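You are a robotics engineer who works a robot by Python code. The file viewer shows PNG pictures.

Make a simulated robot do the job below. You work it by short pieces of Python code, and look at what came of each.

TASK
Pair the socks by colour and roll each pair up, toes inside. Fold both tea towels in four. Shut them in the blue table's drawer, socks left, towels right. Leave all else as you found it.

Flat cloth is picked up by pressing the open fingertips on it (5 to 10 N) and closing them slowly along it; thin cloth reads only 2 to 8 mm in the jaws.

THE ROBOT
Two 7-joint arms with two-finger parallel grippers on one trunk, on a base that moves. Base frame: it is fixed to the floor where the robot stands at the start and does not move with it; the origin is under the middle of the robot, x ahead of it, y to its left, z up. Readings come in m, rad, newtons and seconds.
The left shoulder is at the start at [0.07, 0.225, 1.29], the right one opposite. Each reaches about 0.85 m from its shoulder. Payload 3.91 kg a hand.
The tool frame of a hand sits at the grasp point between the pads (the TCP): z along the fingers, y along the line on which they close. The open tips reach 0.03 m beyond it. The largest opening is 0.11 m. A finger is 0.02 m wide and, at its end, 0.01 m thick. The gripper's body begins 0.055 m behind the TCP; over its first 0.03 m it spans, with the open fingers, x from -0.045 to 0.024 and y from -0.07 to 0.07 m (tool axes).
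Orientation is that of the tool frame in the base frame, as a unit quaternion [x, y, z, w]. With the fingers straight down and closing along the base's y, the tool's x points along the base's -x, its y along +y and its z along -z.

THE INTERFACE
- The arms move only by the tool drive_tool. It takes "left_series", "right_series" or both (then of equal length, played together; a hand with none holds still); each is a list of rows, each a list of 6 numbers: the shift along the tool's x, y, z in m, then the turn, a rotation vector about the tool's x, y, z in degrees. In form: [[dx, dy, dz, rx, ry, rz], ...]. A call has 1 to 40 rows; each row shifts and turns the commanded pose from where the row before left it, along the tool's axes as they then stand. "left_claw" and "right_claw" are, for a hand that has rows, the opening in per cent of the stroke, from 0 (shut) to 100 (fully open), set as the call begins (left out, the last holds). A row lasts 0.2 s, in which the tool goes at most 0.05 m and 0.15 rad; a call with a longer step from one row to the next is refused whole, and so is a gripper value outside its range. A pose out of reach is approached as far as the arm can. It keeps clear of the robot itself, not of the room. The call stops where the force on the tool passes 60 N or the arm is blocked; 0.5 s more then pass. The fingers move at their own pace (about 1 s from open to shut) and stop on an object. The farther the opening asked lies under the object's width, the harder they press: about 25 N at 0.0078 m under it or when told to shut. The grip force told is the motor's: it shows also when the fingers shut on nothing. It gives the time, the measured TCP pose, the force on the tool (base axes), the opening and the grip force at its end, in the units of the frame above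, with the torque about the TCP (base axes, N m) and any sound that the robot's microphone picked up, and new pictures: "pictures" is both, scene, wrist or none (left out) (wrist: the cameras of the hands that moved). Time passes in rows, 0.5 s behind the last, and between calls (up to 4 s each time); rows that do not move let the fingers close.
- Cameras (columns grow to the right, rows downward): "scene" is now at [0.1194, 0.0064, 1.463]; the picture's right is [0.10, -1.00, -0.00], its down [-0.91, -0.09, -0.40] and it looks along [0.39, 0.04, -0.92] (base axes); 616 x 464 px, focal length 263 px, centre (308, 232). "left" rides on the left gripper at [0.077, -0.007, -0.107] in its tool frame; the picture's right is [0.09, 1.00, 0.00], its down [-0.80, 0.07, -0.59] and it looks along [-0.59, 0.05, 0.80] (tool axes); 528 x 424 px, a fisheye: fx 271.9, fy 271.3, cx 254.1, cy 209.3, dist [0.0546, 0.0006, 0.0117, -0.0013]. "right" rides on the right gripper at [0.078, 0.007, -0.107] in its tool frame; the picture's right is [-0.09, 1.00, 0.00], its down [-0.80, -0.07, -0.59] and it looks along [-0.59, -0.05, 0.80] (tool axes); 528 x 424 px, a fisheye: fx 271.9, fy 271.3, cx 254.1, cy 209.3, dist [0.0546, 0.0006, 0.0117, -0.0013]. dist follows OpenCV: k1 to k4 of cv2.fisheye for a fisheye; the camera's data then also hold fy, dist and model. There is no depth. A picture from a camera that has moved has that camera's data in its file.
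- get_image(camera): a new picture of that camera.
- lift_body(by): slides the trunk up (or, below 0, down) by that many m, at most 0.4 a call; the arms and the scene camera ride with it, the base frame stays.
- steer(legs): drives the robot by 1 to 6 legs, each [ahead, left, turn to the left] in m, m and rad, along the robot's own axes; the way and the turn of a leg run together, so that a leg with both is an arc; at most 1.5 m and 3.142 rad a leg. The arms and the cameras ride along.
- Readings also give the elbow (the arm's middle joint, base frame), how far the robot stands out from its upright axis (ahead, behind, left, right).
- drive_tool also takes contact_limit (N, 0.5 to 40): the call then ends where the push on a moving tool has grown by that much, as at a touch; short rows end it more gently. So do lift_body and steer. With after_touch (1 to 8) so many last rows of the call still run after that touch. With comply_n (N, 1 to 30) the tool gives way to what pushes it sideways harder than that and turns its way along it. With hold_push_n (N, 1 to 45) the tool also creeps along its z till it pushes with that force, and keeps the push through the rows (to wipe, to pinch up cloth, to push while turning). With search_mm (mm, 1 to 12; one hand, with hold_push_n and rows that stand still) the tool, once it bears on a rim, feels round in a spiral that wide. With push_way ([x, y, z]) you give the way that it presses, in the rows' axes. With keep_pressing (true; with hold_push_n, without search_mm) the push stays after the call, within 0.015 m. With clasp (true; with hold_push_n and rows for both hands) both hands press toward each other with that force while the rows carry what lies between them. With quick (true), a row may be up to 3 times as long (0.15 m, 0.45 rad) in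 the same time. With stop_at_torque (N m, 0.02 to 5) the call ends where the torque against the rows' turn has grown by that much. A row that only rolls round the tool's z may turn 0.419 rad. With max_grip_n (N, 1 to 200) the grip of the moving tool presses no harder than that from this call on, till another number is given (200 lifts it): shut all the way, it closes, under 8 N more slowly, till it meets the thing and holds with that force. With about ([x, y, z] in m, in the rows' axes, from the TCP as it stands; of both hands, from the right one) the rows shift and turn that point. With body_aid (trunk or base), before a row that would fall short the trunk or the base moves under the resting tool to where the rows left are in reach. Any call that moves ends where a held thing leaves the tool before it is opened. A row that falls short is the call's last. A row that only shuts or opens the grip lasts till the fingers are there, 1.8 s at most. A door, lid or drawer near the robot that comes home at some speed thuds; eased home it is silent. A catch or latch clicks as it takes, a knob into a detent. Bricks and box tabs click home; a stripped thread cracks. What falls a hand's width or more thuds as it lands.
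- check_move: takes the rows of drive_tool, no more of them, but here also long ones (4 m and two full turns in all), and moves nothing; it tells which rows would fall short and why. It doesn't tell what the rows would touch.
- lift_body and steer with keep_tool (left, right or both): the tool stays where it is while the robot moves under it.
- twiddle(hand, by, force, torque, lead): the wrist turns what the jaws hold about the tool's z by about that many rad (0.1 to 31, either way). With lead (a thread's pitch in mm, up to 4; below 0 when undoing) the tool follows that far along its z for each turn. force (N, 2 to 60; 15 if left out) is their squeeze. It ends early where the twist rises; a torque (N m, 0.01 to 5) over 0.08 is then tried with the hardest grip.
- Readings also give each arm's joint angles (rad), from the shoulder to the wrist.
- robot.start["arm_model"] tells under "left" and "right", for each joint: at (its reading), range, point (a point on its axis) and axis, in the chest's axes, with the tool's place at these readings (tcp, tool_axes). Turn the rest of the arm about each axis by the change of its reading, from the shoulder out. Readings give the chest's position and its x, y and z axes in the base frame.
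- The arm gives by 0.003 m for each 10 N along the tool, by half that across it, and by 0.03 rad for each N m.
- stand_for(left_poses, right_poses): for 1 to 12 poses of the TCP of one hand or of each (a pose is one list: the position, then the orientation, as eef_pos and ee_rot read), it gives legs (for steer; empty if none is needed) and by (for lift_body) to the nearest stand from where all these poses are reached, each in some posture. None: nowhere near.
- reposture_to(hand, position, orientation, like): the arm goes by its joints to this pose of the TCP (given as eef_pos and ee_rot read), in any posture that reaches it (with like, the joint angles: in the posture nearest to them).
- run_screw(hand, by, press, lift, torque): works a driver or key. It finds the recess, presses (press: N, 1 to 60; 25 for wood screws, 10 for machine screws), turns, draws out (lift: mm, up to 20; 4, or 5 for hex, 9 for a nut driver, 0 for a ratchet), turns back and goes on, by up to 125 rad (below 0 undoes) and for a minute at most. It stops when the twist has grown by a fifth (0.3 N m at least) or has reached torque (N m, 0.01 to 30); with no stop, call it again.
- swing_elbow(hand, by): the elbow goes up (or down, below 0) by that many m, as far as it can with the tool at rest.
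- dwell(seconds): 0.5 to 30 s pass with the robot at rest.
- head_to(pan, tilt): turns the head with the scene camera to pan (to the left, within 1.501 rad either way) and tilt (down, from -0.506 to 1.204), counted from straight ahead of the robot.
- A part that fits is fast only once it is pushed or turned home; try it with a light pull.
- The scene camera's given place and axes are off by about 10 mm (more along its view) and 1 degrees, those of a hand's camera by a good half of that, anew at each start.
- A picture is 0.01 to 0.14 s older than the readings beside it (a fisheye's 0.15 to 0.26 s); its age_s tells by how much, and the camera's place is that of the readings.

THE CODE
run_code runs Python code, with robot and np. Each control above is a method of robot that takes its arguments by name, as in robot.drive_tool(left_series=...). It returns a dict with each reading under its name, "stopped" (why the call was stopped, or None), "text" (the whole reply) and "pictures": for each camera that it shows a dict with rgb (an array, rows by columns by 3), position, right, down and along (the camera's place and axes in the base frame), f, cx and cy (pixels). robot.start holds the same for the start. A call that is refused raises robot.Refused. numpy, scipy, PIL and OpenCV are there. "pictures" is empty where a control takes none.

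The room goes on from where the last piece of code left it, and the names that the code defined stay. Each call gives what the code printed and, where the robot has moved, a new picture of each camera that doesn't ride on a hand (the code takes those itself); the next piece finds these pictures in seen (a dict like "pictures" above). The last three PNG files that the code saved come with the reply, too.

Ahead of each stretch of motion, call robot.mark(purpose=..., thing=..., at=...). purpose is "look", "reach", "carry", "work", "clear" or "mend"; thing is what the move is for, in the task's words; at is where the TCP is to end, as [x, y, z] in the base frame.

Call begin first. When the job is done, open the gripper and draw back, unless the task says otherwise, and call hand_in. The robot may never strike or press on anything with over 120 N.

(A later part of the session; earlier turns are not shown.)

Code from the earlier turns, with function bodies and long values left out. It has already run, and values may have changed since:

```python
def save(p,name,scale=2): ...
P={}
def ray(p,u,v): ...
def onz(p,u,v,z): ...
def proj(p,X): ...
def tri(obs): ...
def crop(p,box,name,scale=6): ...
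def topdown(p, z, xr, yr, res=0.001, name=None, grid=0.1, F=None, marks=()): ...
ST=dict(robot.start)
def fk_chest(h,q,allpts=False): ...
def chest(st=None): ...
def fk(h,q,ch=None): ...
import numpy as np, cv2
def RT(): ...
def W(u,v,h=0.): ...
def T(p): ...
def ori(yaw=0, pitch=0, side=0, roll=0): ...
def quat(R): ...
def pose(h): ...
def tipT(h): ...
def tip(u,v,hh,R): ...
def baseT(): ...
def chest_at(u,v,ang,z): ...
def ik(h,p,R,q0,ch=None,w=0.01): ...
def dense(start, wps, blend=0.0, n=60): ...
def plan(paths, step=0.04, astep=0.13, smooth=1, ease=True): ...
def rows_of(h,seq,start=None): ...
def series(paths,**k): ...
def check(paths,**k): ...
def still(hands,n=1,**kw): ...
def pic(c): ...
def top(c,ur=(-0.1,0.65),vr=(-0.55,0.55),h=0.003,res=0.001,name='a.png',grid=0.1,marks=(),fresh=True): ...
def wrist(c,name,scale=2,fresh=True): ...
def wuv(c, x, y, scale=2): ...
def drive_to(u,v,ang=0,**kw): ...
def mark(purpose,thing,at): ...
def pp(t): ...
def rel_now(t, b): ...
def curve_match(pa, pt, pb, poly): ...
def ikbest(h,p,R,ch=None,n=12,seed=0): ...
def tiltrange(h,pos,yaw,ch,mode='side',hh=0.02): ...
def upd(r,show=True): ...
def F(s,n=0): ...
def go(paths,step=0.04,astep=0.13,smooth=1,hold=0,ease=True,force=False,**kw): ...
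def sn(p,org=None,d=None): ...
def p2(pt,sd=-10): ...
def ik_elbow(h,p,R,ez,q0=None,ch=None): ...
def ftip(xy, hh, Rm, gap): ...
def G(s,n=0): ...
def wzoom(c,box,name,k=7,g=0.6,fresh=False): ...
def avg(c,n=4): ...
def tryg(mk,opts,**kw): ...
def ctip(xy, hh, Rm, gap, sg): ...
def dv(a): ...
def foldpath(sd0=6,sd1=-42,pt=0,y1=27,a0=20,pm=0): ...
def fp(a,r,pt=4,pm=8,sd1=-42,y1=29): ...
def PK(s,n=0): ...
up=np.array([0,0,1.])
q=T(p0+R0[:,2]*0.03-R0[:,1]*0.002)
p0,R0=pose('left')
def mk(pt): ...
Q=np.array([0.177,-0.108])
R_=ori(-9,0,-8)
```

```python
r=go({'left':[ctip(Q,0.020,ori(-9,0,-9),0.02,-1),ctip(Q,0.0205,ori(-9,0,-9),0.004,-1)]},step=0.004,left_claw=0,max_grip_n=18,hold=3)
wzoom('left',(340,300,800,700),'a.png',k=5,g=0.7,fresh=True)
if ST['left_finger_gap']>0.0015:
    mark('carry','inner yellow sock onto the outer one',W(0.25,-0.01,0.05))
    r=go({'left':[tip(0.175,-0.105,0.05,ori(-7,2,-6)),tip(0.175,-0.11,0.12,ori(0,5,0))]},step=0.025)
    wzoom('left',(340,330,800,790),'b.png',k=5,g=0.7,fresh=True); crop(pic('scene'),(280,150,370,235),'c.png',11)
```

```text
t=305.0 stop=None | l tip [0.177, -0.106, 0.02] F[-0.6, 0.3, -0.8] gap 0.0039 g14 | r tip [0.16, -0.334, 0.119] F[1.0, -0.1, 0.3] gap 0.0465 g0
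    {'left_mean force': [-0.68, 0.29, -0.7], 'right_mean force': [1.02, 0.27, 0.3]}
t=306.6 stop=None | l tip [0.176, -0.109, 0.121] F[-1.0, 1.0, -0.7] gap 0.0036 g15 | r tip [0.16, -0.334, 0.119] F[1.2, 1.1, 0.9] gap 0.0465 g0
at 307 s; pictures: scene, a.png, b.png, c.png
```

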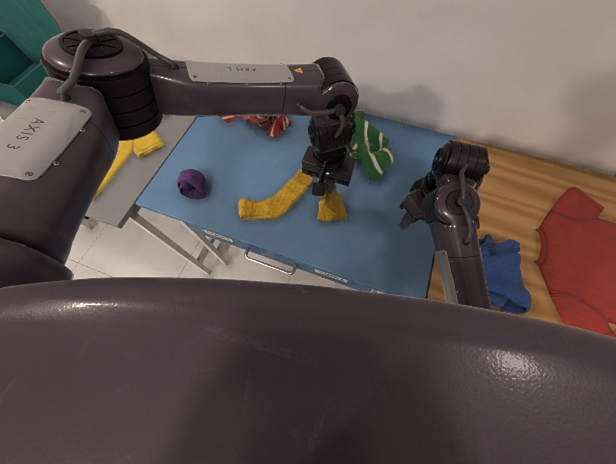

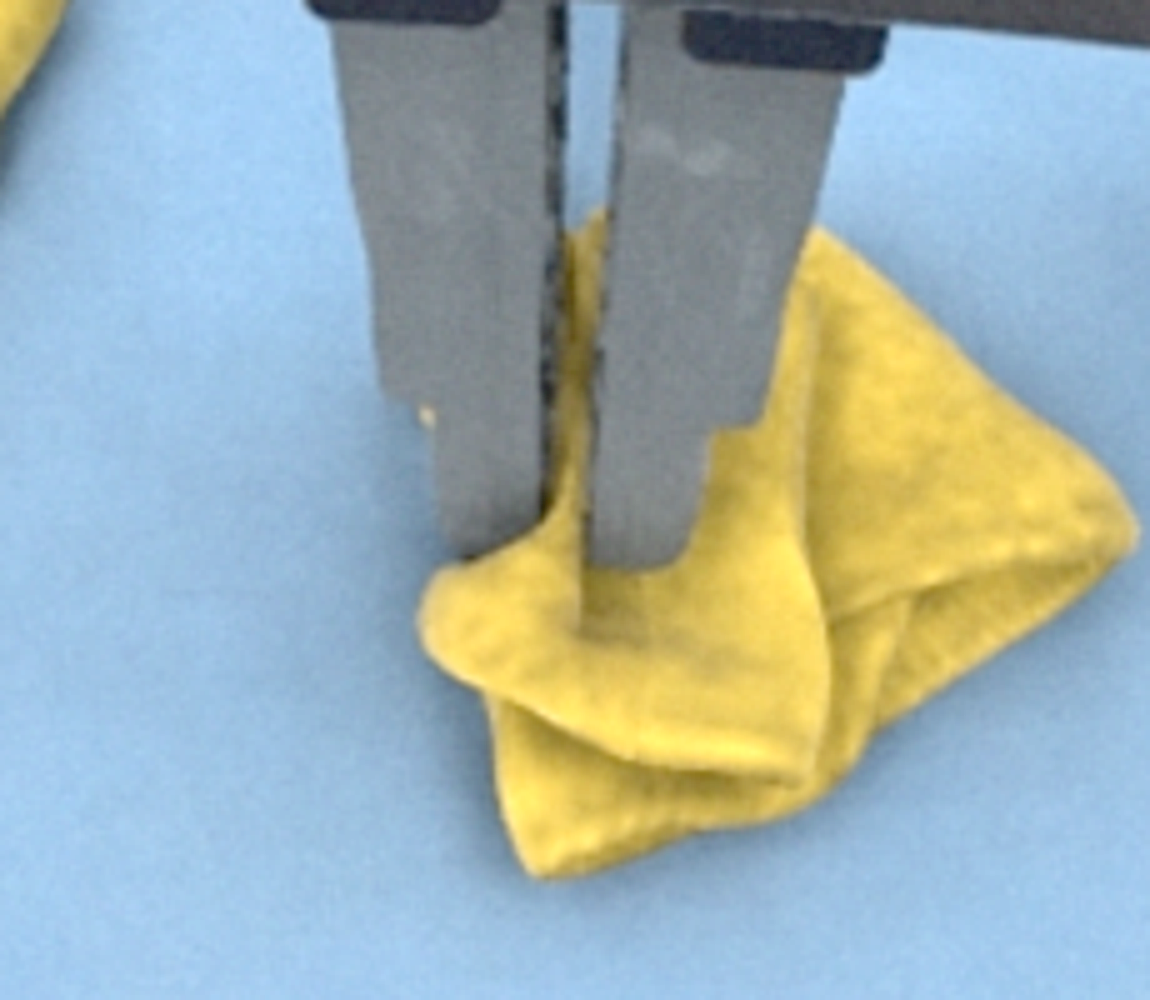

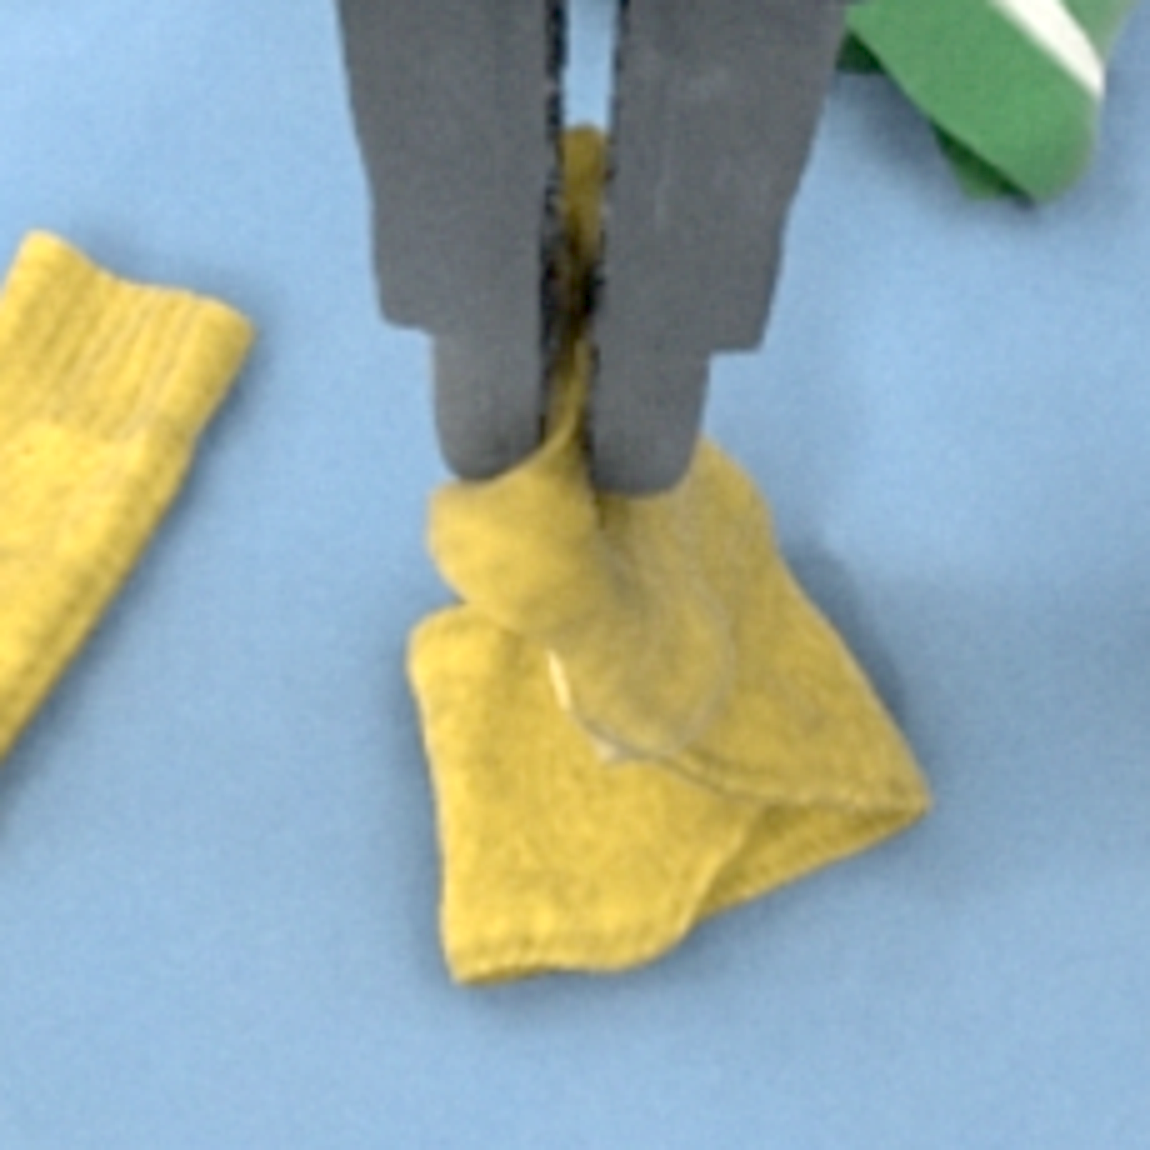

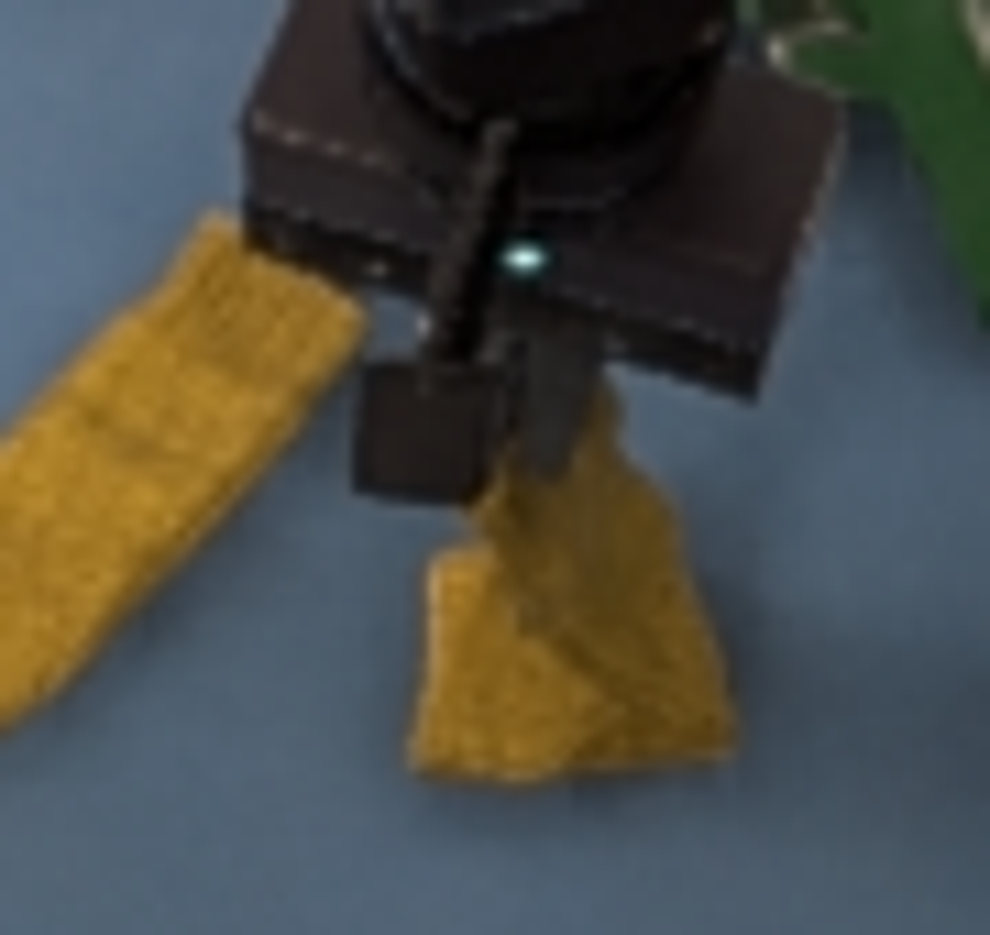

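```python
def mk(o):
    y,pt=o
    return {'left':[tip(0.175,-0.11,0.24,ori(8,pt,0)),tip(0.16,-0.07,0.35,ori(15,pt,0)),tip(0.11,0.06,0.37,ori(y,pt,0)),tip(0.10,0.15,0.37,ori(y,pt,0))]}
r,o=tryg(mk,[(25,6),(25,12),(20,12),(25,18),(20,25),(15,25),(15,35)],step=0.035)
robot.dwell(seconds=0.8)
avg('left',3); avg('scene',4); wrist('left','a.png',fresh=False); crop(P['scene'],(130,40,330,240),'b.png',5)
```

```text
option (25, 6)
t=310.4 stop=None | l tip [0.1, 0.151, 0.369] F[-0.3, 1.8, -0.3] gap 0.0036 g15 | r tip [0.16, -0.333, 0.12] F[-0.0, 3.0, 1.7] gap 0.0465 g0
at 314 s; pictures: scene, a.png, b.png
```

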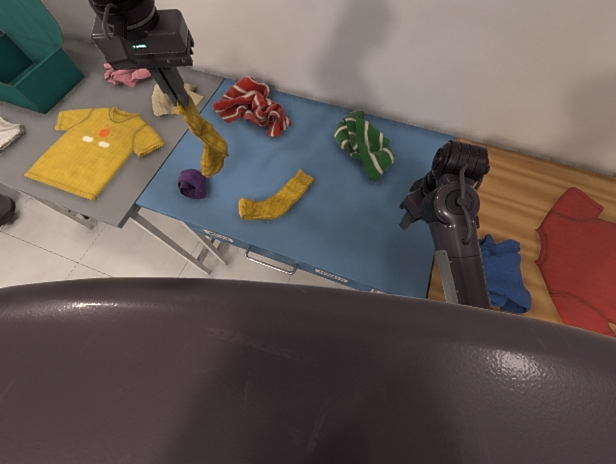

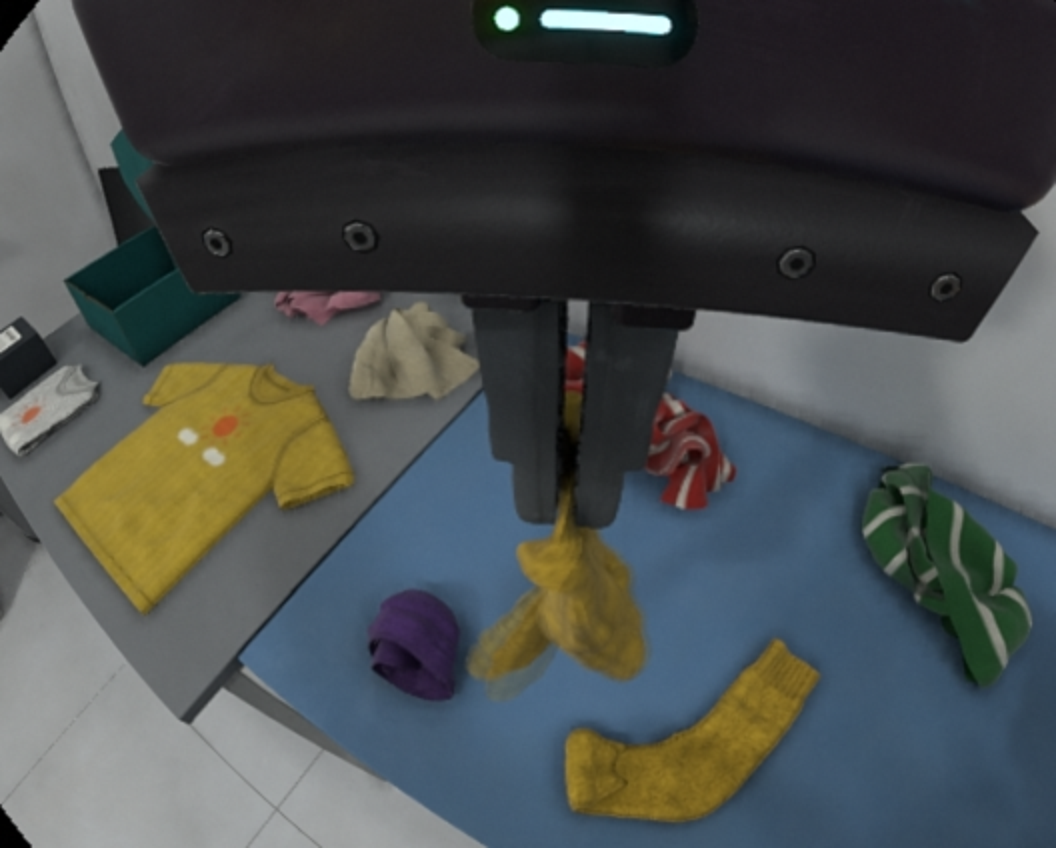

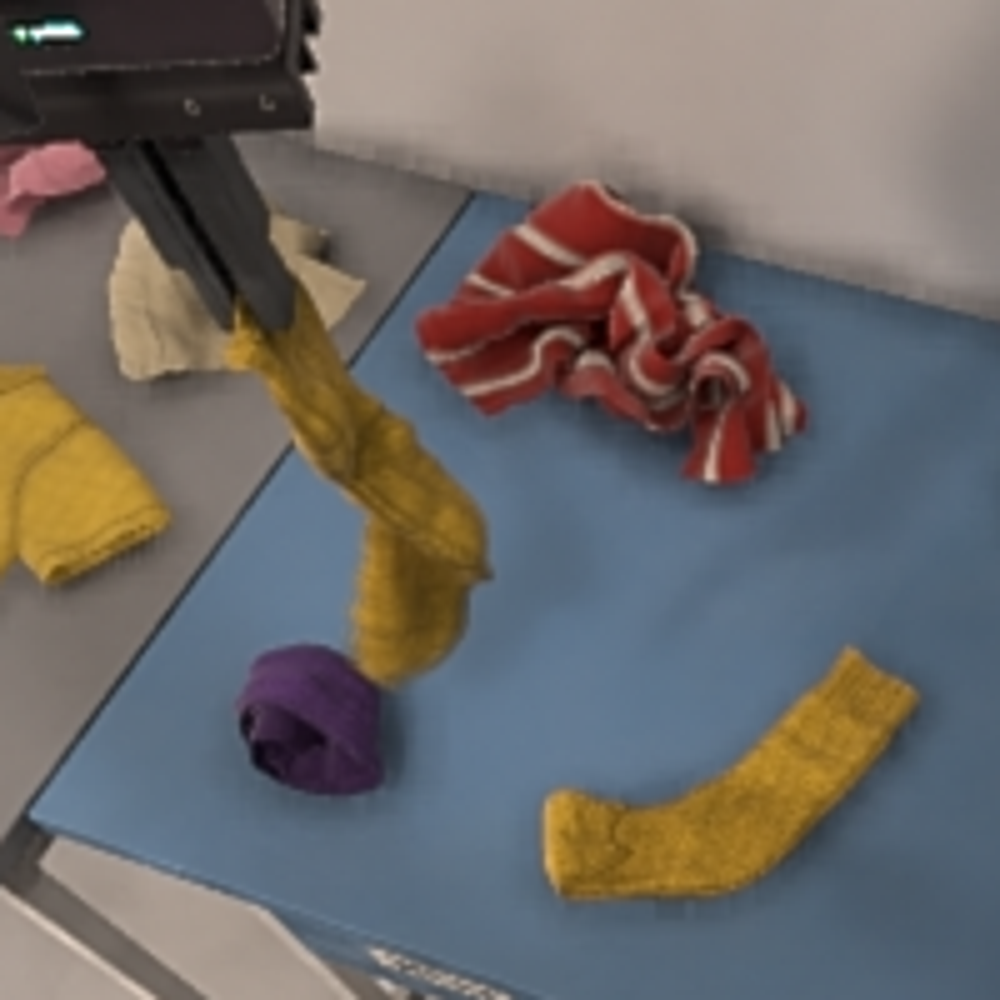

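```python
avg('left',8); avg('scene',10)
crop(P['scene'],(165,90,245,190),'a.png',10)
wzoom('left',(440,480,700,740),'b.png',k=8,g=0.7)
for a_,b_ in [((483,690),(130+385/5,40+685/5)),((632,675),(130+490/5,40+575/5))]:
    c1=tri([(P['left'],*wuv('left',*a_)),(P['scene'],*b_)]); print(T(c1[0]),c1[1])
top('left',(0.02,0.30),(-0.08,0.2),0.014,0.0003,name='c.png',grid=0.04,fresh=False)
```

```text
[0.0834 0.1818 0.1533] [array([-1.6,  0.6]), array([-0.8,  0.4])]
[0.1085 0.1062 0.2411] [array([-0.7,  0.5]), array([-0.3,  0.3])]
at 314 s; pictures: a.png, b.png, c.png
```

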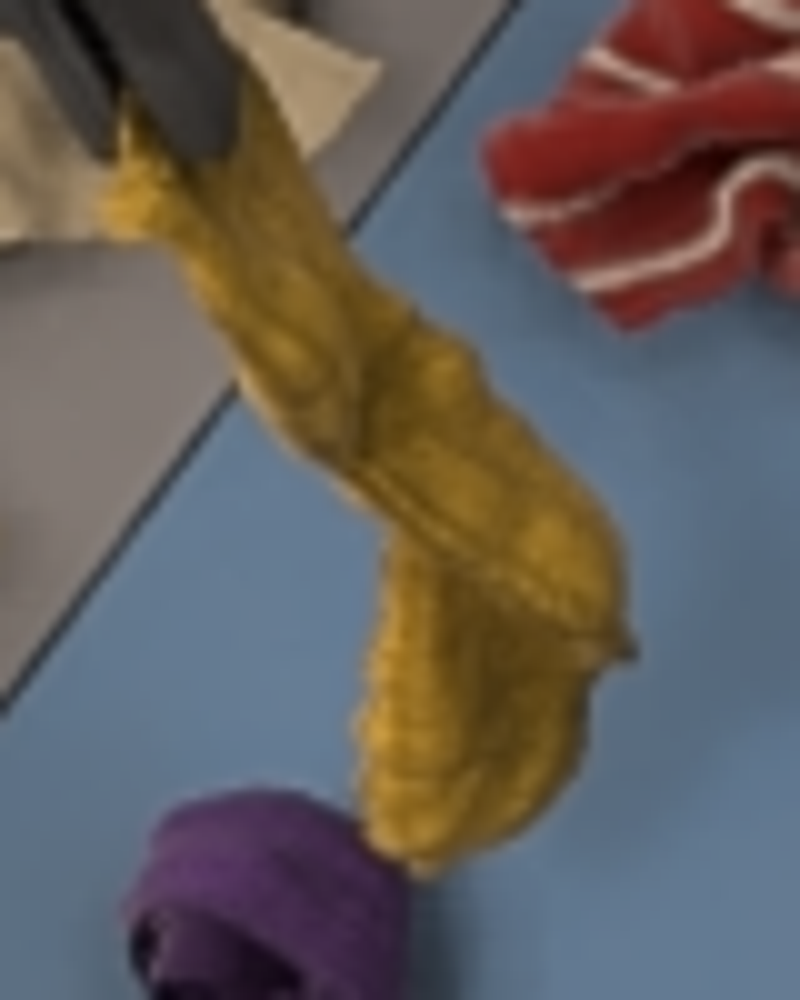

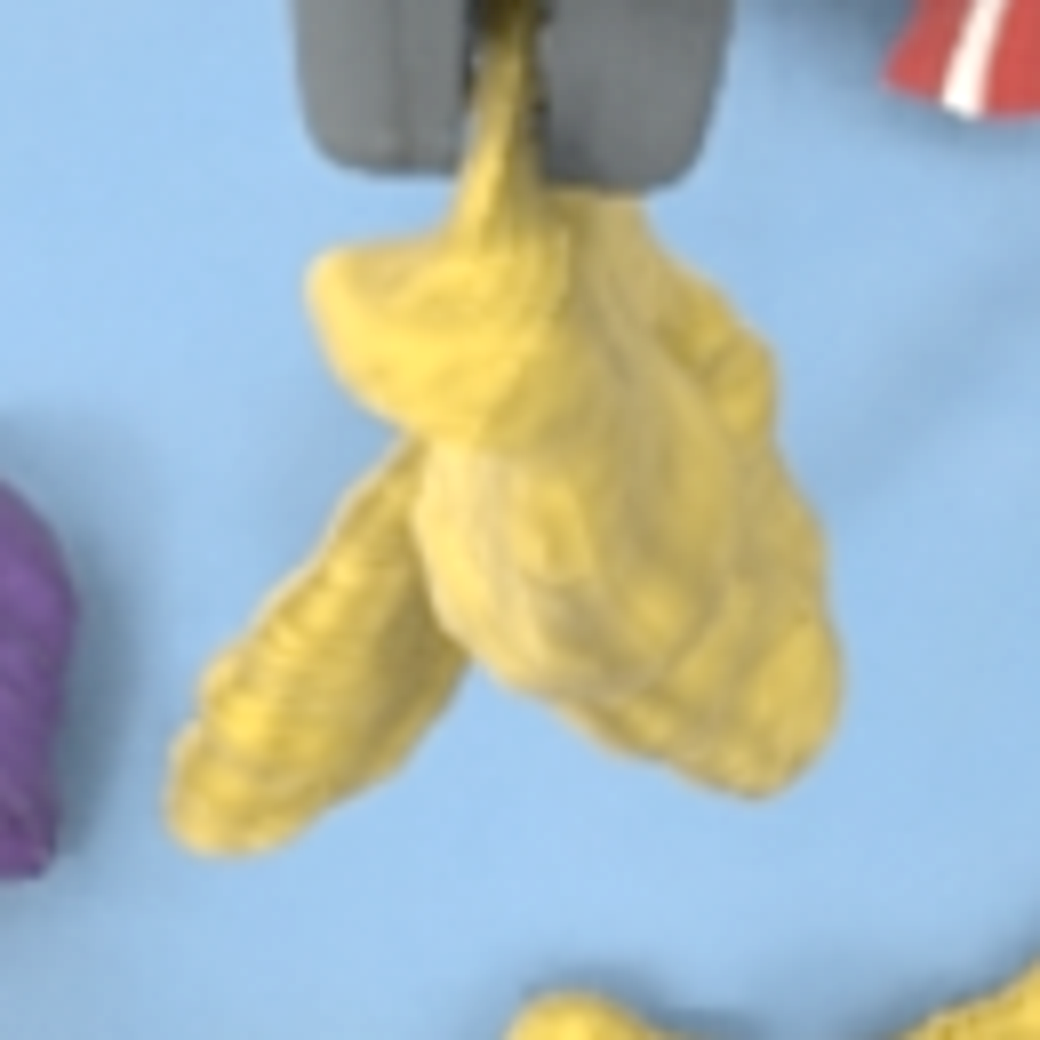

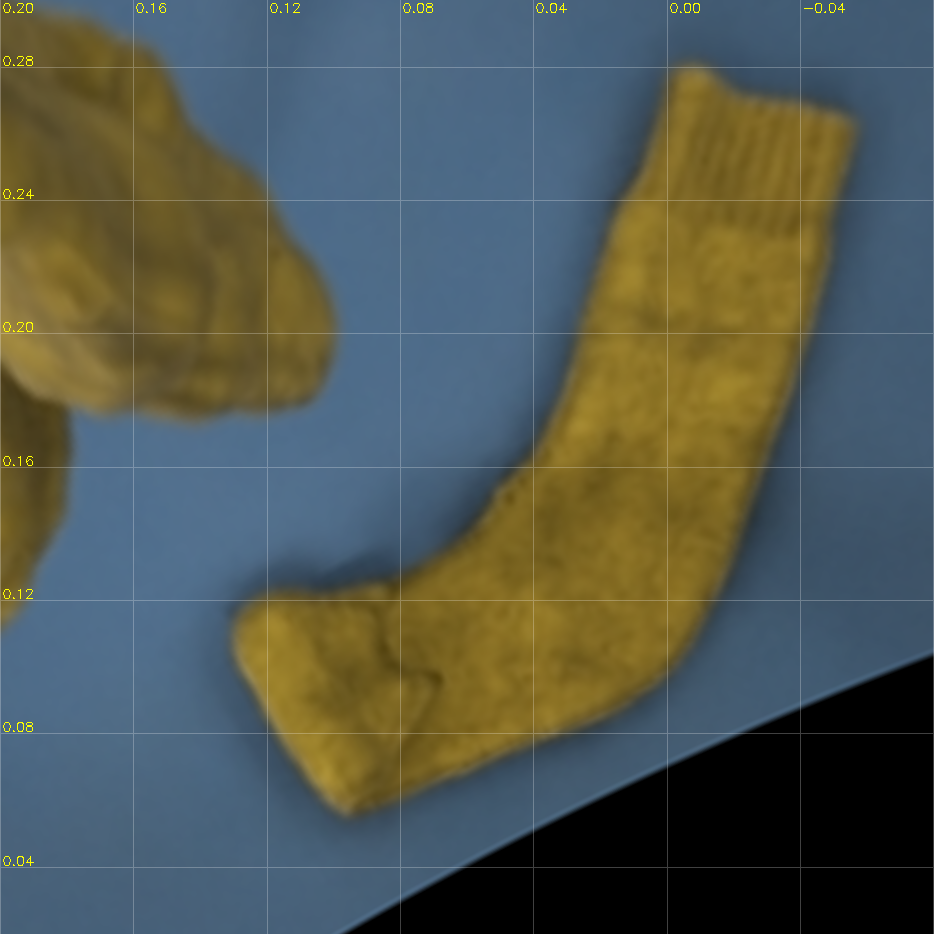

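```python
def mk(pt): return {'left':[tip(0.102,0.105,0.27,ori(26,pt,0)),tip(0.102,0.09,0.228,ori(26,pt,0)),tip(0.102,0.058,0.175,ori(28,pt,0))]}
r,o=tryg(mk,[6,10,14],step=0.02)
avg('left',3); avg('scene',4); wzoom('left',(380,400,860,800),'a.png',k=5,g=0.7); crop(P['scene'],(200,130,330,240),'b.png',8)
```

```text
option 6
t=317.2 stop=None | l tip [0.102, 0.059, 0.175] F[0.5, -0.8, -1.6] gap 0.0036 g14 | r tip [0.16, -0.333, 0.119] F[-1.3, 2.0, 0.5] gap 0.0465 g0
at 317 s; pictures: scene, a.png, b.png
```

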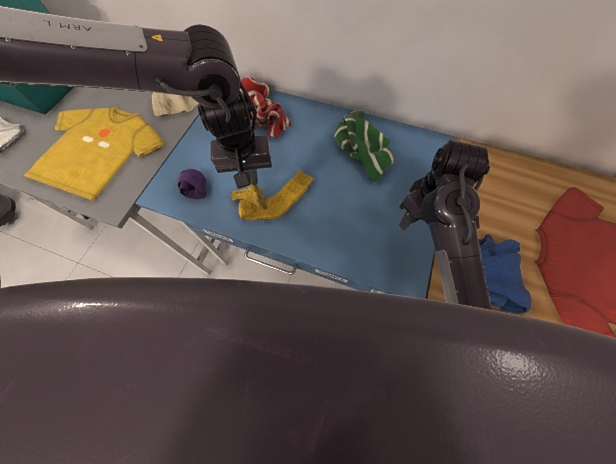

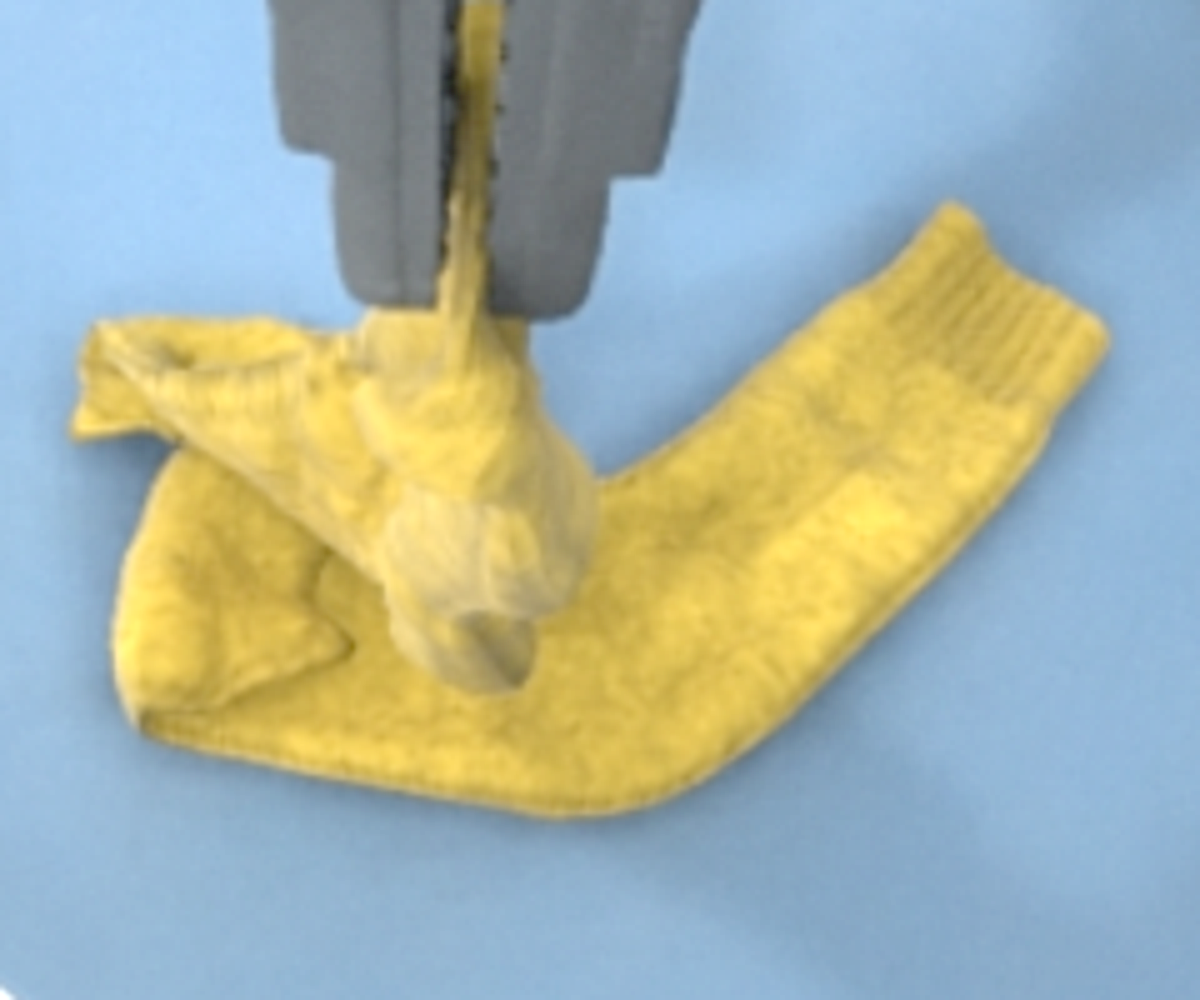

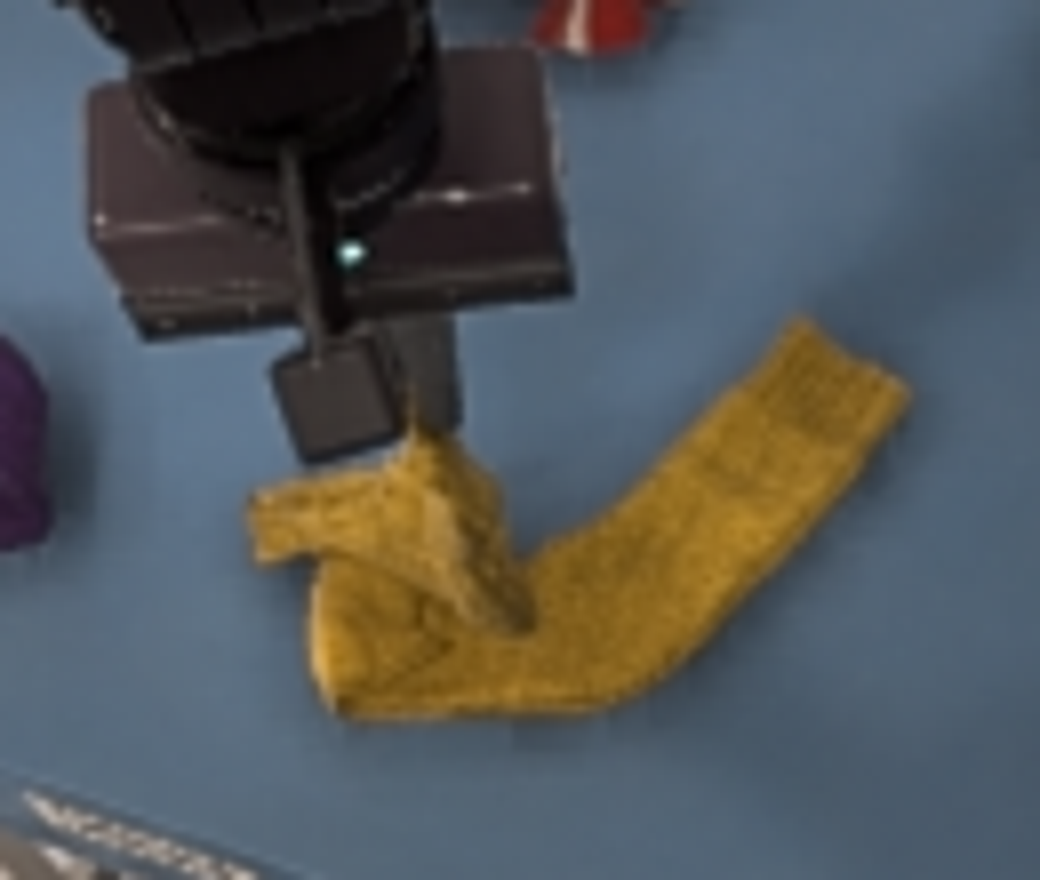

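```python
avg('left',6); avg('scene',8)
def wz(x,y,box,k): return wuv('left',box[0]+2*x/k,box[1]+2*y/k)
bx=(380,400)
for a_,b_ in [((75,435),(262,565)),((95,325),(252,497)),((500,690),(525,632))]:
    c1=tri([(P['left'],*wz(*a_,bx,5)),(P['scene'],200+b_[0]/8,130+b_[1]/8)]); print(T(c1[0]),c1[1], T(onz(P['left'],*wz(*a_,bx,5),0.762)))
wzoom('left',(390,490,650,710),'a.png',k=9,g=0.9); crop(P['scene'],(225,178,285,225),'b.png',18)
```

```text
[0.1025 0.1528 0.0216] [array([1.1, 0.9]), array([0.5, 0.3])] [0.105  0.1559 0.012 ]
[0.1343 0.1775 0.0069] [array([0.9, 1.3]), array([0.5, 0.5])] [0.1316 0.1724 0.012 ]
[0.0925 0.0342 0.0649] [array([ 1. , -0.5]), array([ 0.3, -0.2])] [0.1084 0.0392 0.012 ]
at 317 s; pictures: a.png, b.png
```

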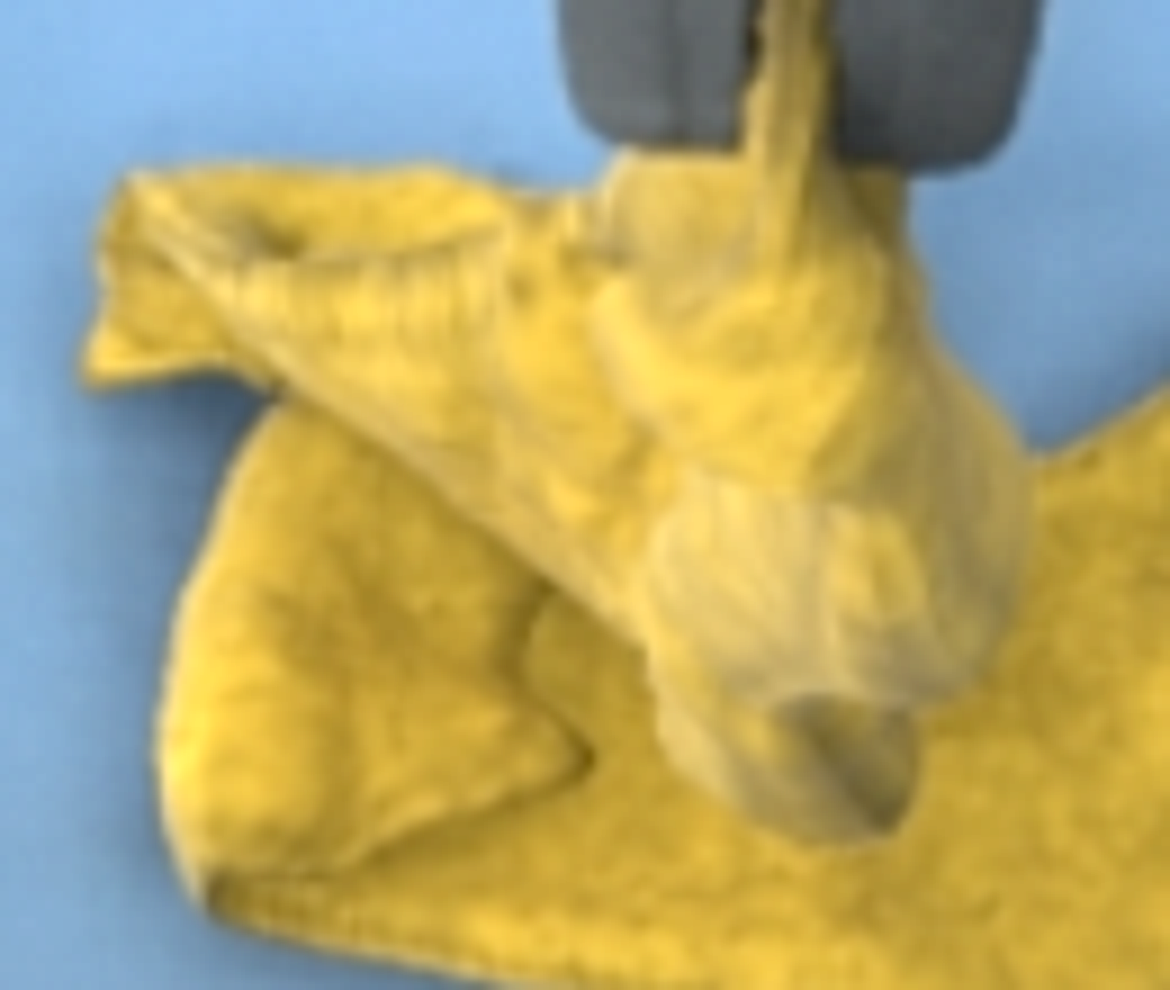

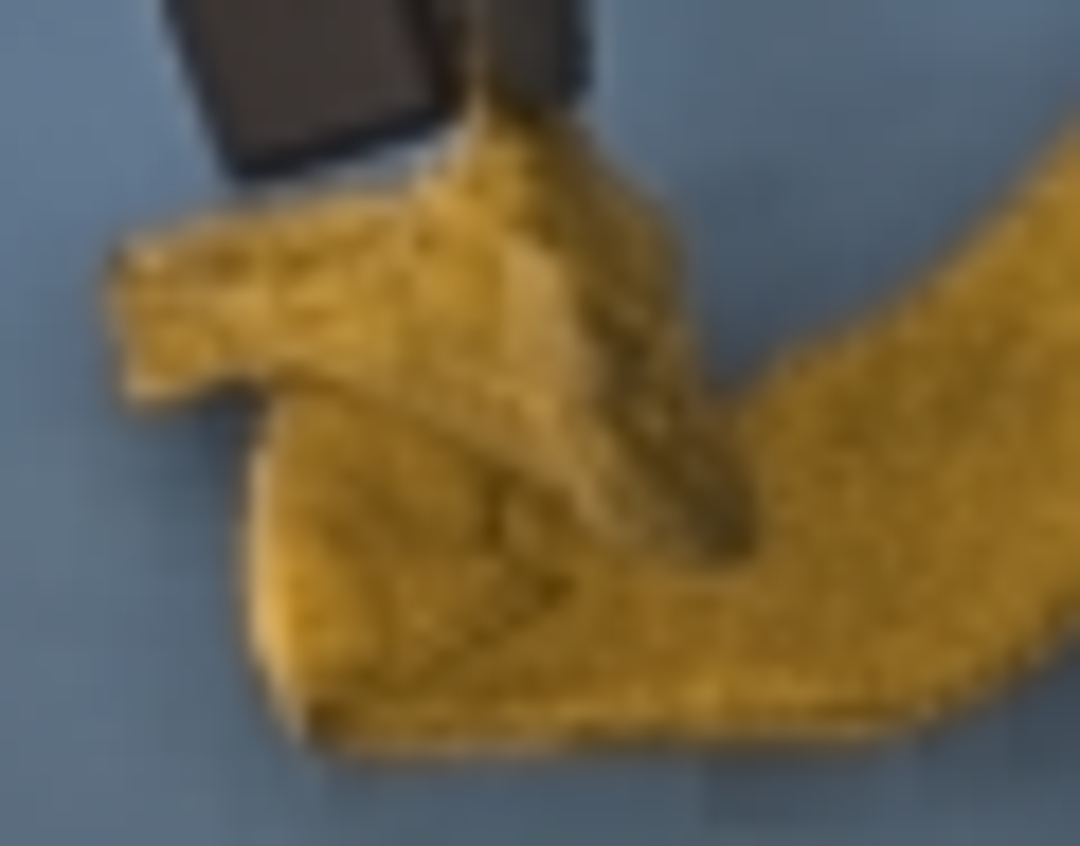

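```python
r=go({'left':[tip(0.098,0.062,0.22,ori(27,6,0)),tip(0.095,0.07,0.27,ori(26,6,0))]},step=0.025)
robot.dwell(seconds=0.8)
avg('left',5); avg('scene',8); wzoom('left',(400,480,720,800),'a.png',k=7,g=0.9); crop(P['scene'],(205,135,305,235),'b.png',11)
```

```text
t=318.7 stop=None | l tip [0.095, 0.07, 0.27] F[-0.6, 2.5, -2.1] gap 0.0036 g15 | r tip [0.16, -0.333, 0.12] F[-1.7, 1.9, 0.4] gap 0.0465 g0
at 321 s; pictures: scene, a.png, b.png
```

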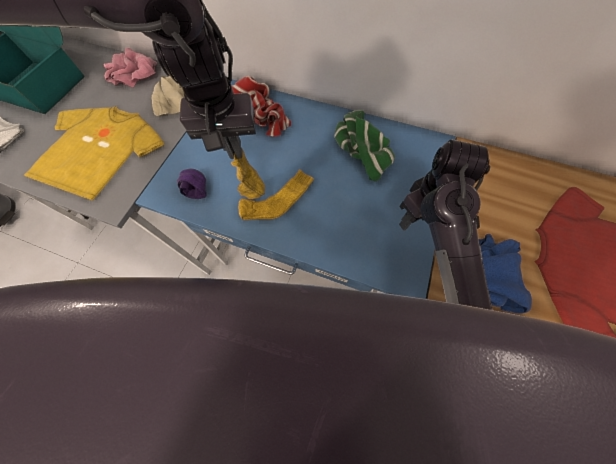

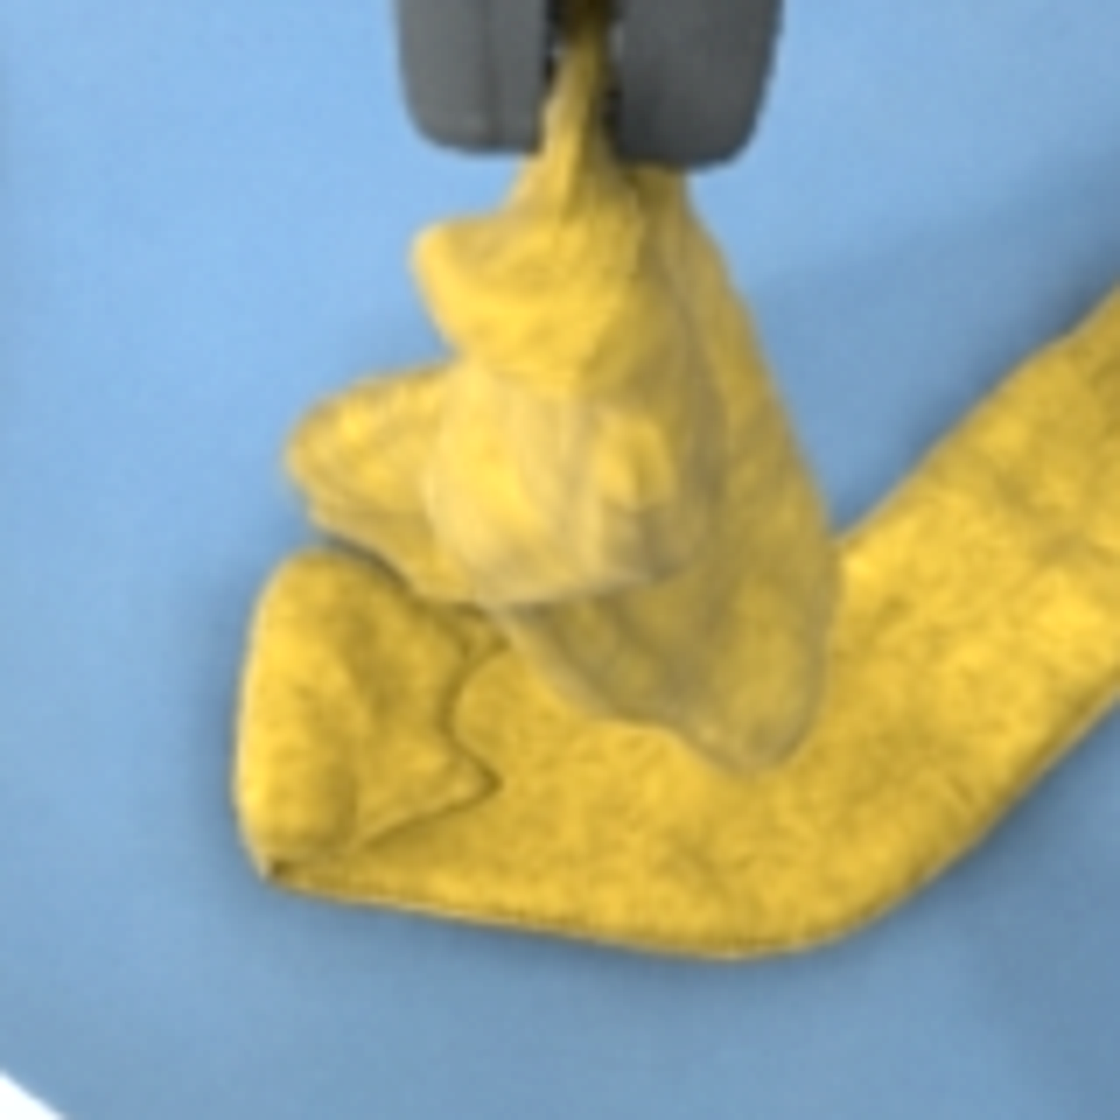

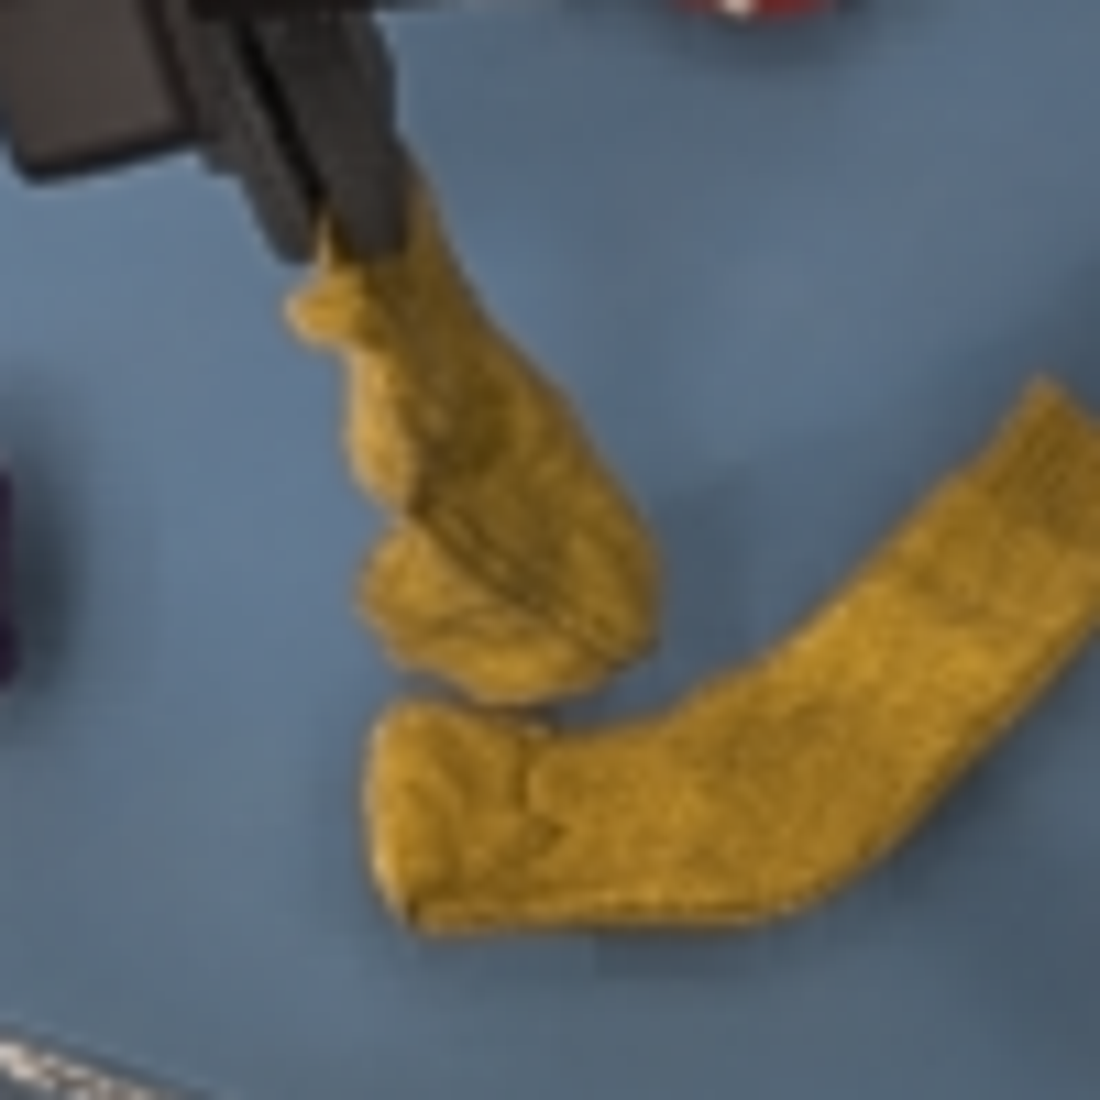

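```python
bx=(400,480)
for a_,b_ in [((285,455),(360,595)),((750,775),(640,660)),((430,600),(510,705))]:
    c1=tri([(P['left'],*wz(*a_,bx,7)),(P['scene'],205+b_[0]/11,135+b_[1]/11)]); print(T(c1[0]),c1[1])
def mk(o):
    y,pt=o; return {'left':[tip(0.078,0.075,0.268,ori(y,pt,0))]}
r,o=tryg(mk,[(52,6),(48,6),(44,6),(44,12),(40,6)],step=0.01,astep=0.08)
robot.dwell(seconds=0.5)
avg('left',5); avg('scene',8); wzoom('left',(400,480,720,800),'a.png',k=7,g=0.9); crop(P['scene'],(205,135,305,235),'b.png',11)
```

```text
[0.1101 0.1221 0.0914] [array([ 0.3, -0.1]), array([ 0.1, -0. ])]
[0.0869 0.0263 0.1489] [array([-0.9,  0.5]), array([-0.3,  0.3])]
[0.1166 0.0964 0.0406] [array([-0.9,  0.3]), array([-0.4,  0.2])]
Traceback (most recent call last):
  File "code132", line 6, in <module>
    r,o=tryg(mk,[(52,6),(48,6),(44,6),(44,12),(40,6)],step=0.01,astep=0.08)
        ~~~~^^^^^^^^^^^^^^^^^^^^^^^^^^^^^^^^^^^^^^^^^^^^^^^^^^^^^^^^^^^^^^^
  File "code67", line 10, in tryg
    raise RuntimeError('not moved: '+r['text'])
RuntimeError: not moved: left hand would fall short: row 3, 4 (row 3: joint 5, 7 at its end (1 is at the shoulder); short by 0.003 m and 0.035 rad; another posture of the arm reaches the last pose; with body_aid the robot looks for a place from which the rows are in reach)
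at 321 s; pictures: scene
```

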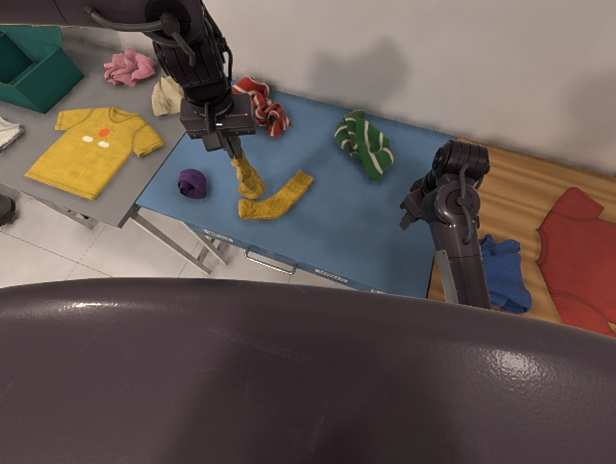

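```python
def mk(o):
    y,pt=o; return {'left':[tip(0.045,0.085,0.272,ori(y,pt,0)),tip(0.047,0.08,0.245,ori(y,pt,0)),tip(0.075,0.058,0.21,ori(y,pt,0)),tip(0.105,0.04,0.17,ori(y+3,pt,0))]}
r,o=tryg(mk,[(30,6),(28,6),(28,10),(25,10),(25,15)],step=0.014,astep=0.08)
avg('left',5); avg('scene',8); wzoom('left',(380,440,760,800),'a.png',k=6,g=0.9); crop(P['scene'],(215,150,315,235),'b.png',11)
```

```text
option (30, 6)
t=324.0 stop=None | l tip [0.105, 0.039, 0.169] F[0.9, 3.5, -1.5] gap 0.0036 g14 | r tip [0.16, -0.333, 0.119] F[-0.7, 2.4, 0.2] gap 0.0465 g0
at 324 s; pictures: scene, a.png, b.png
```

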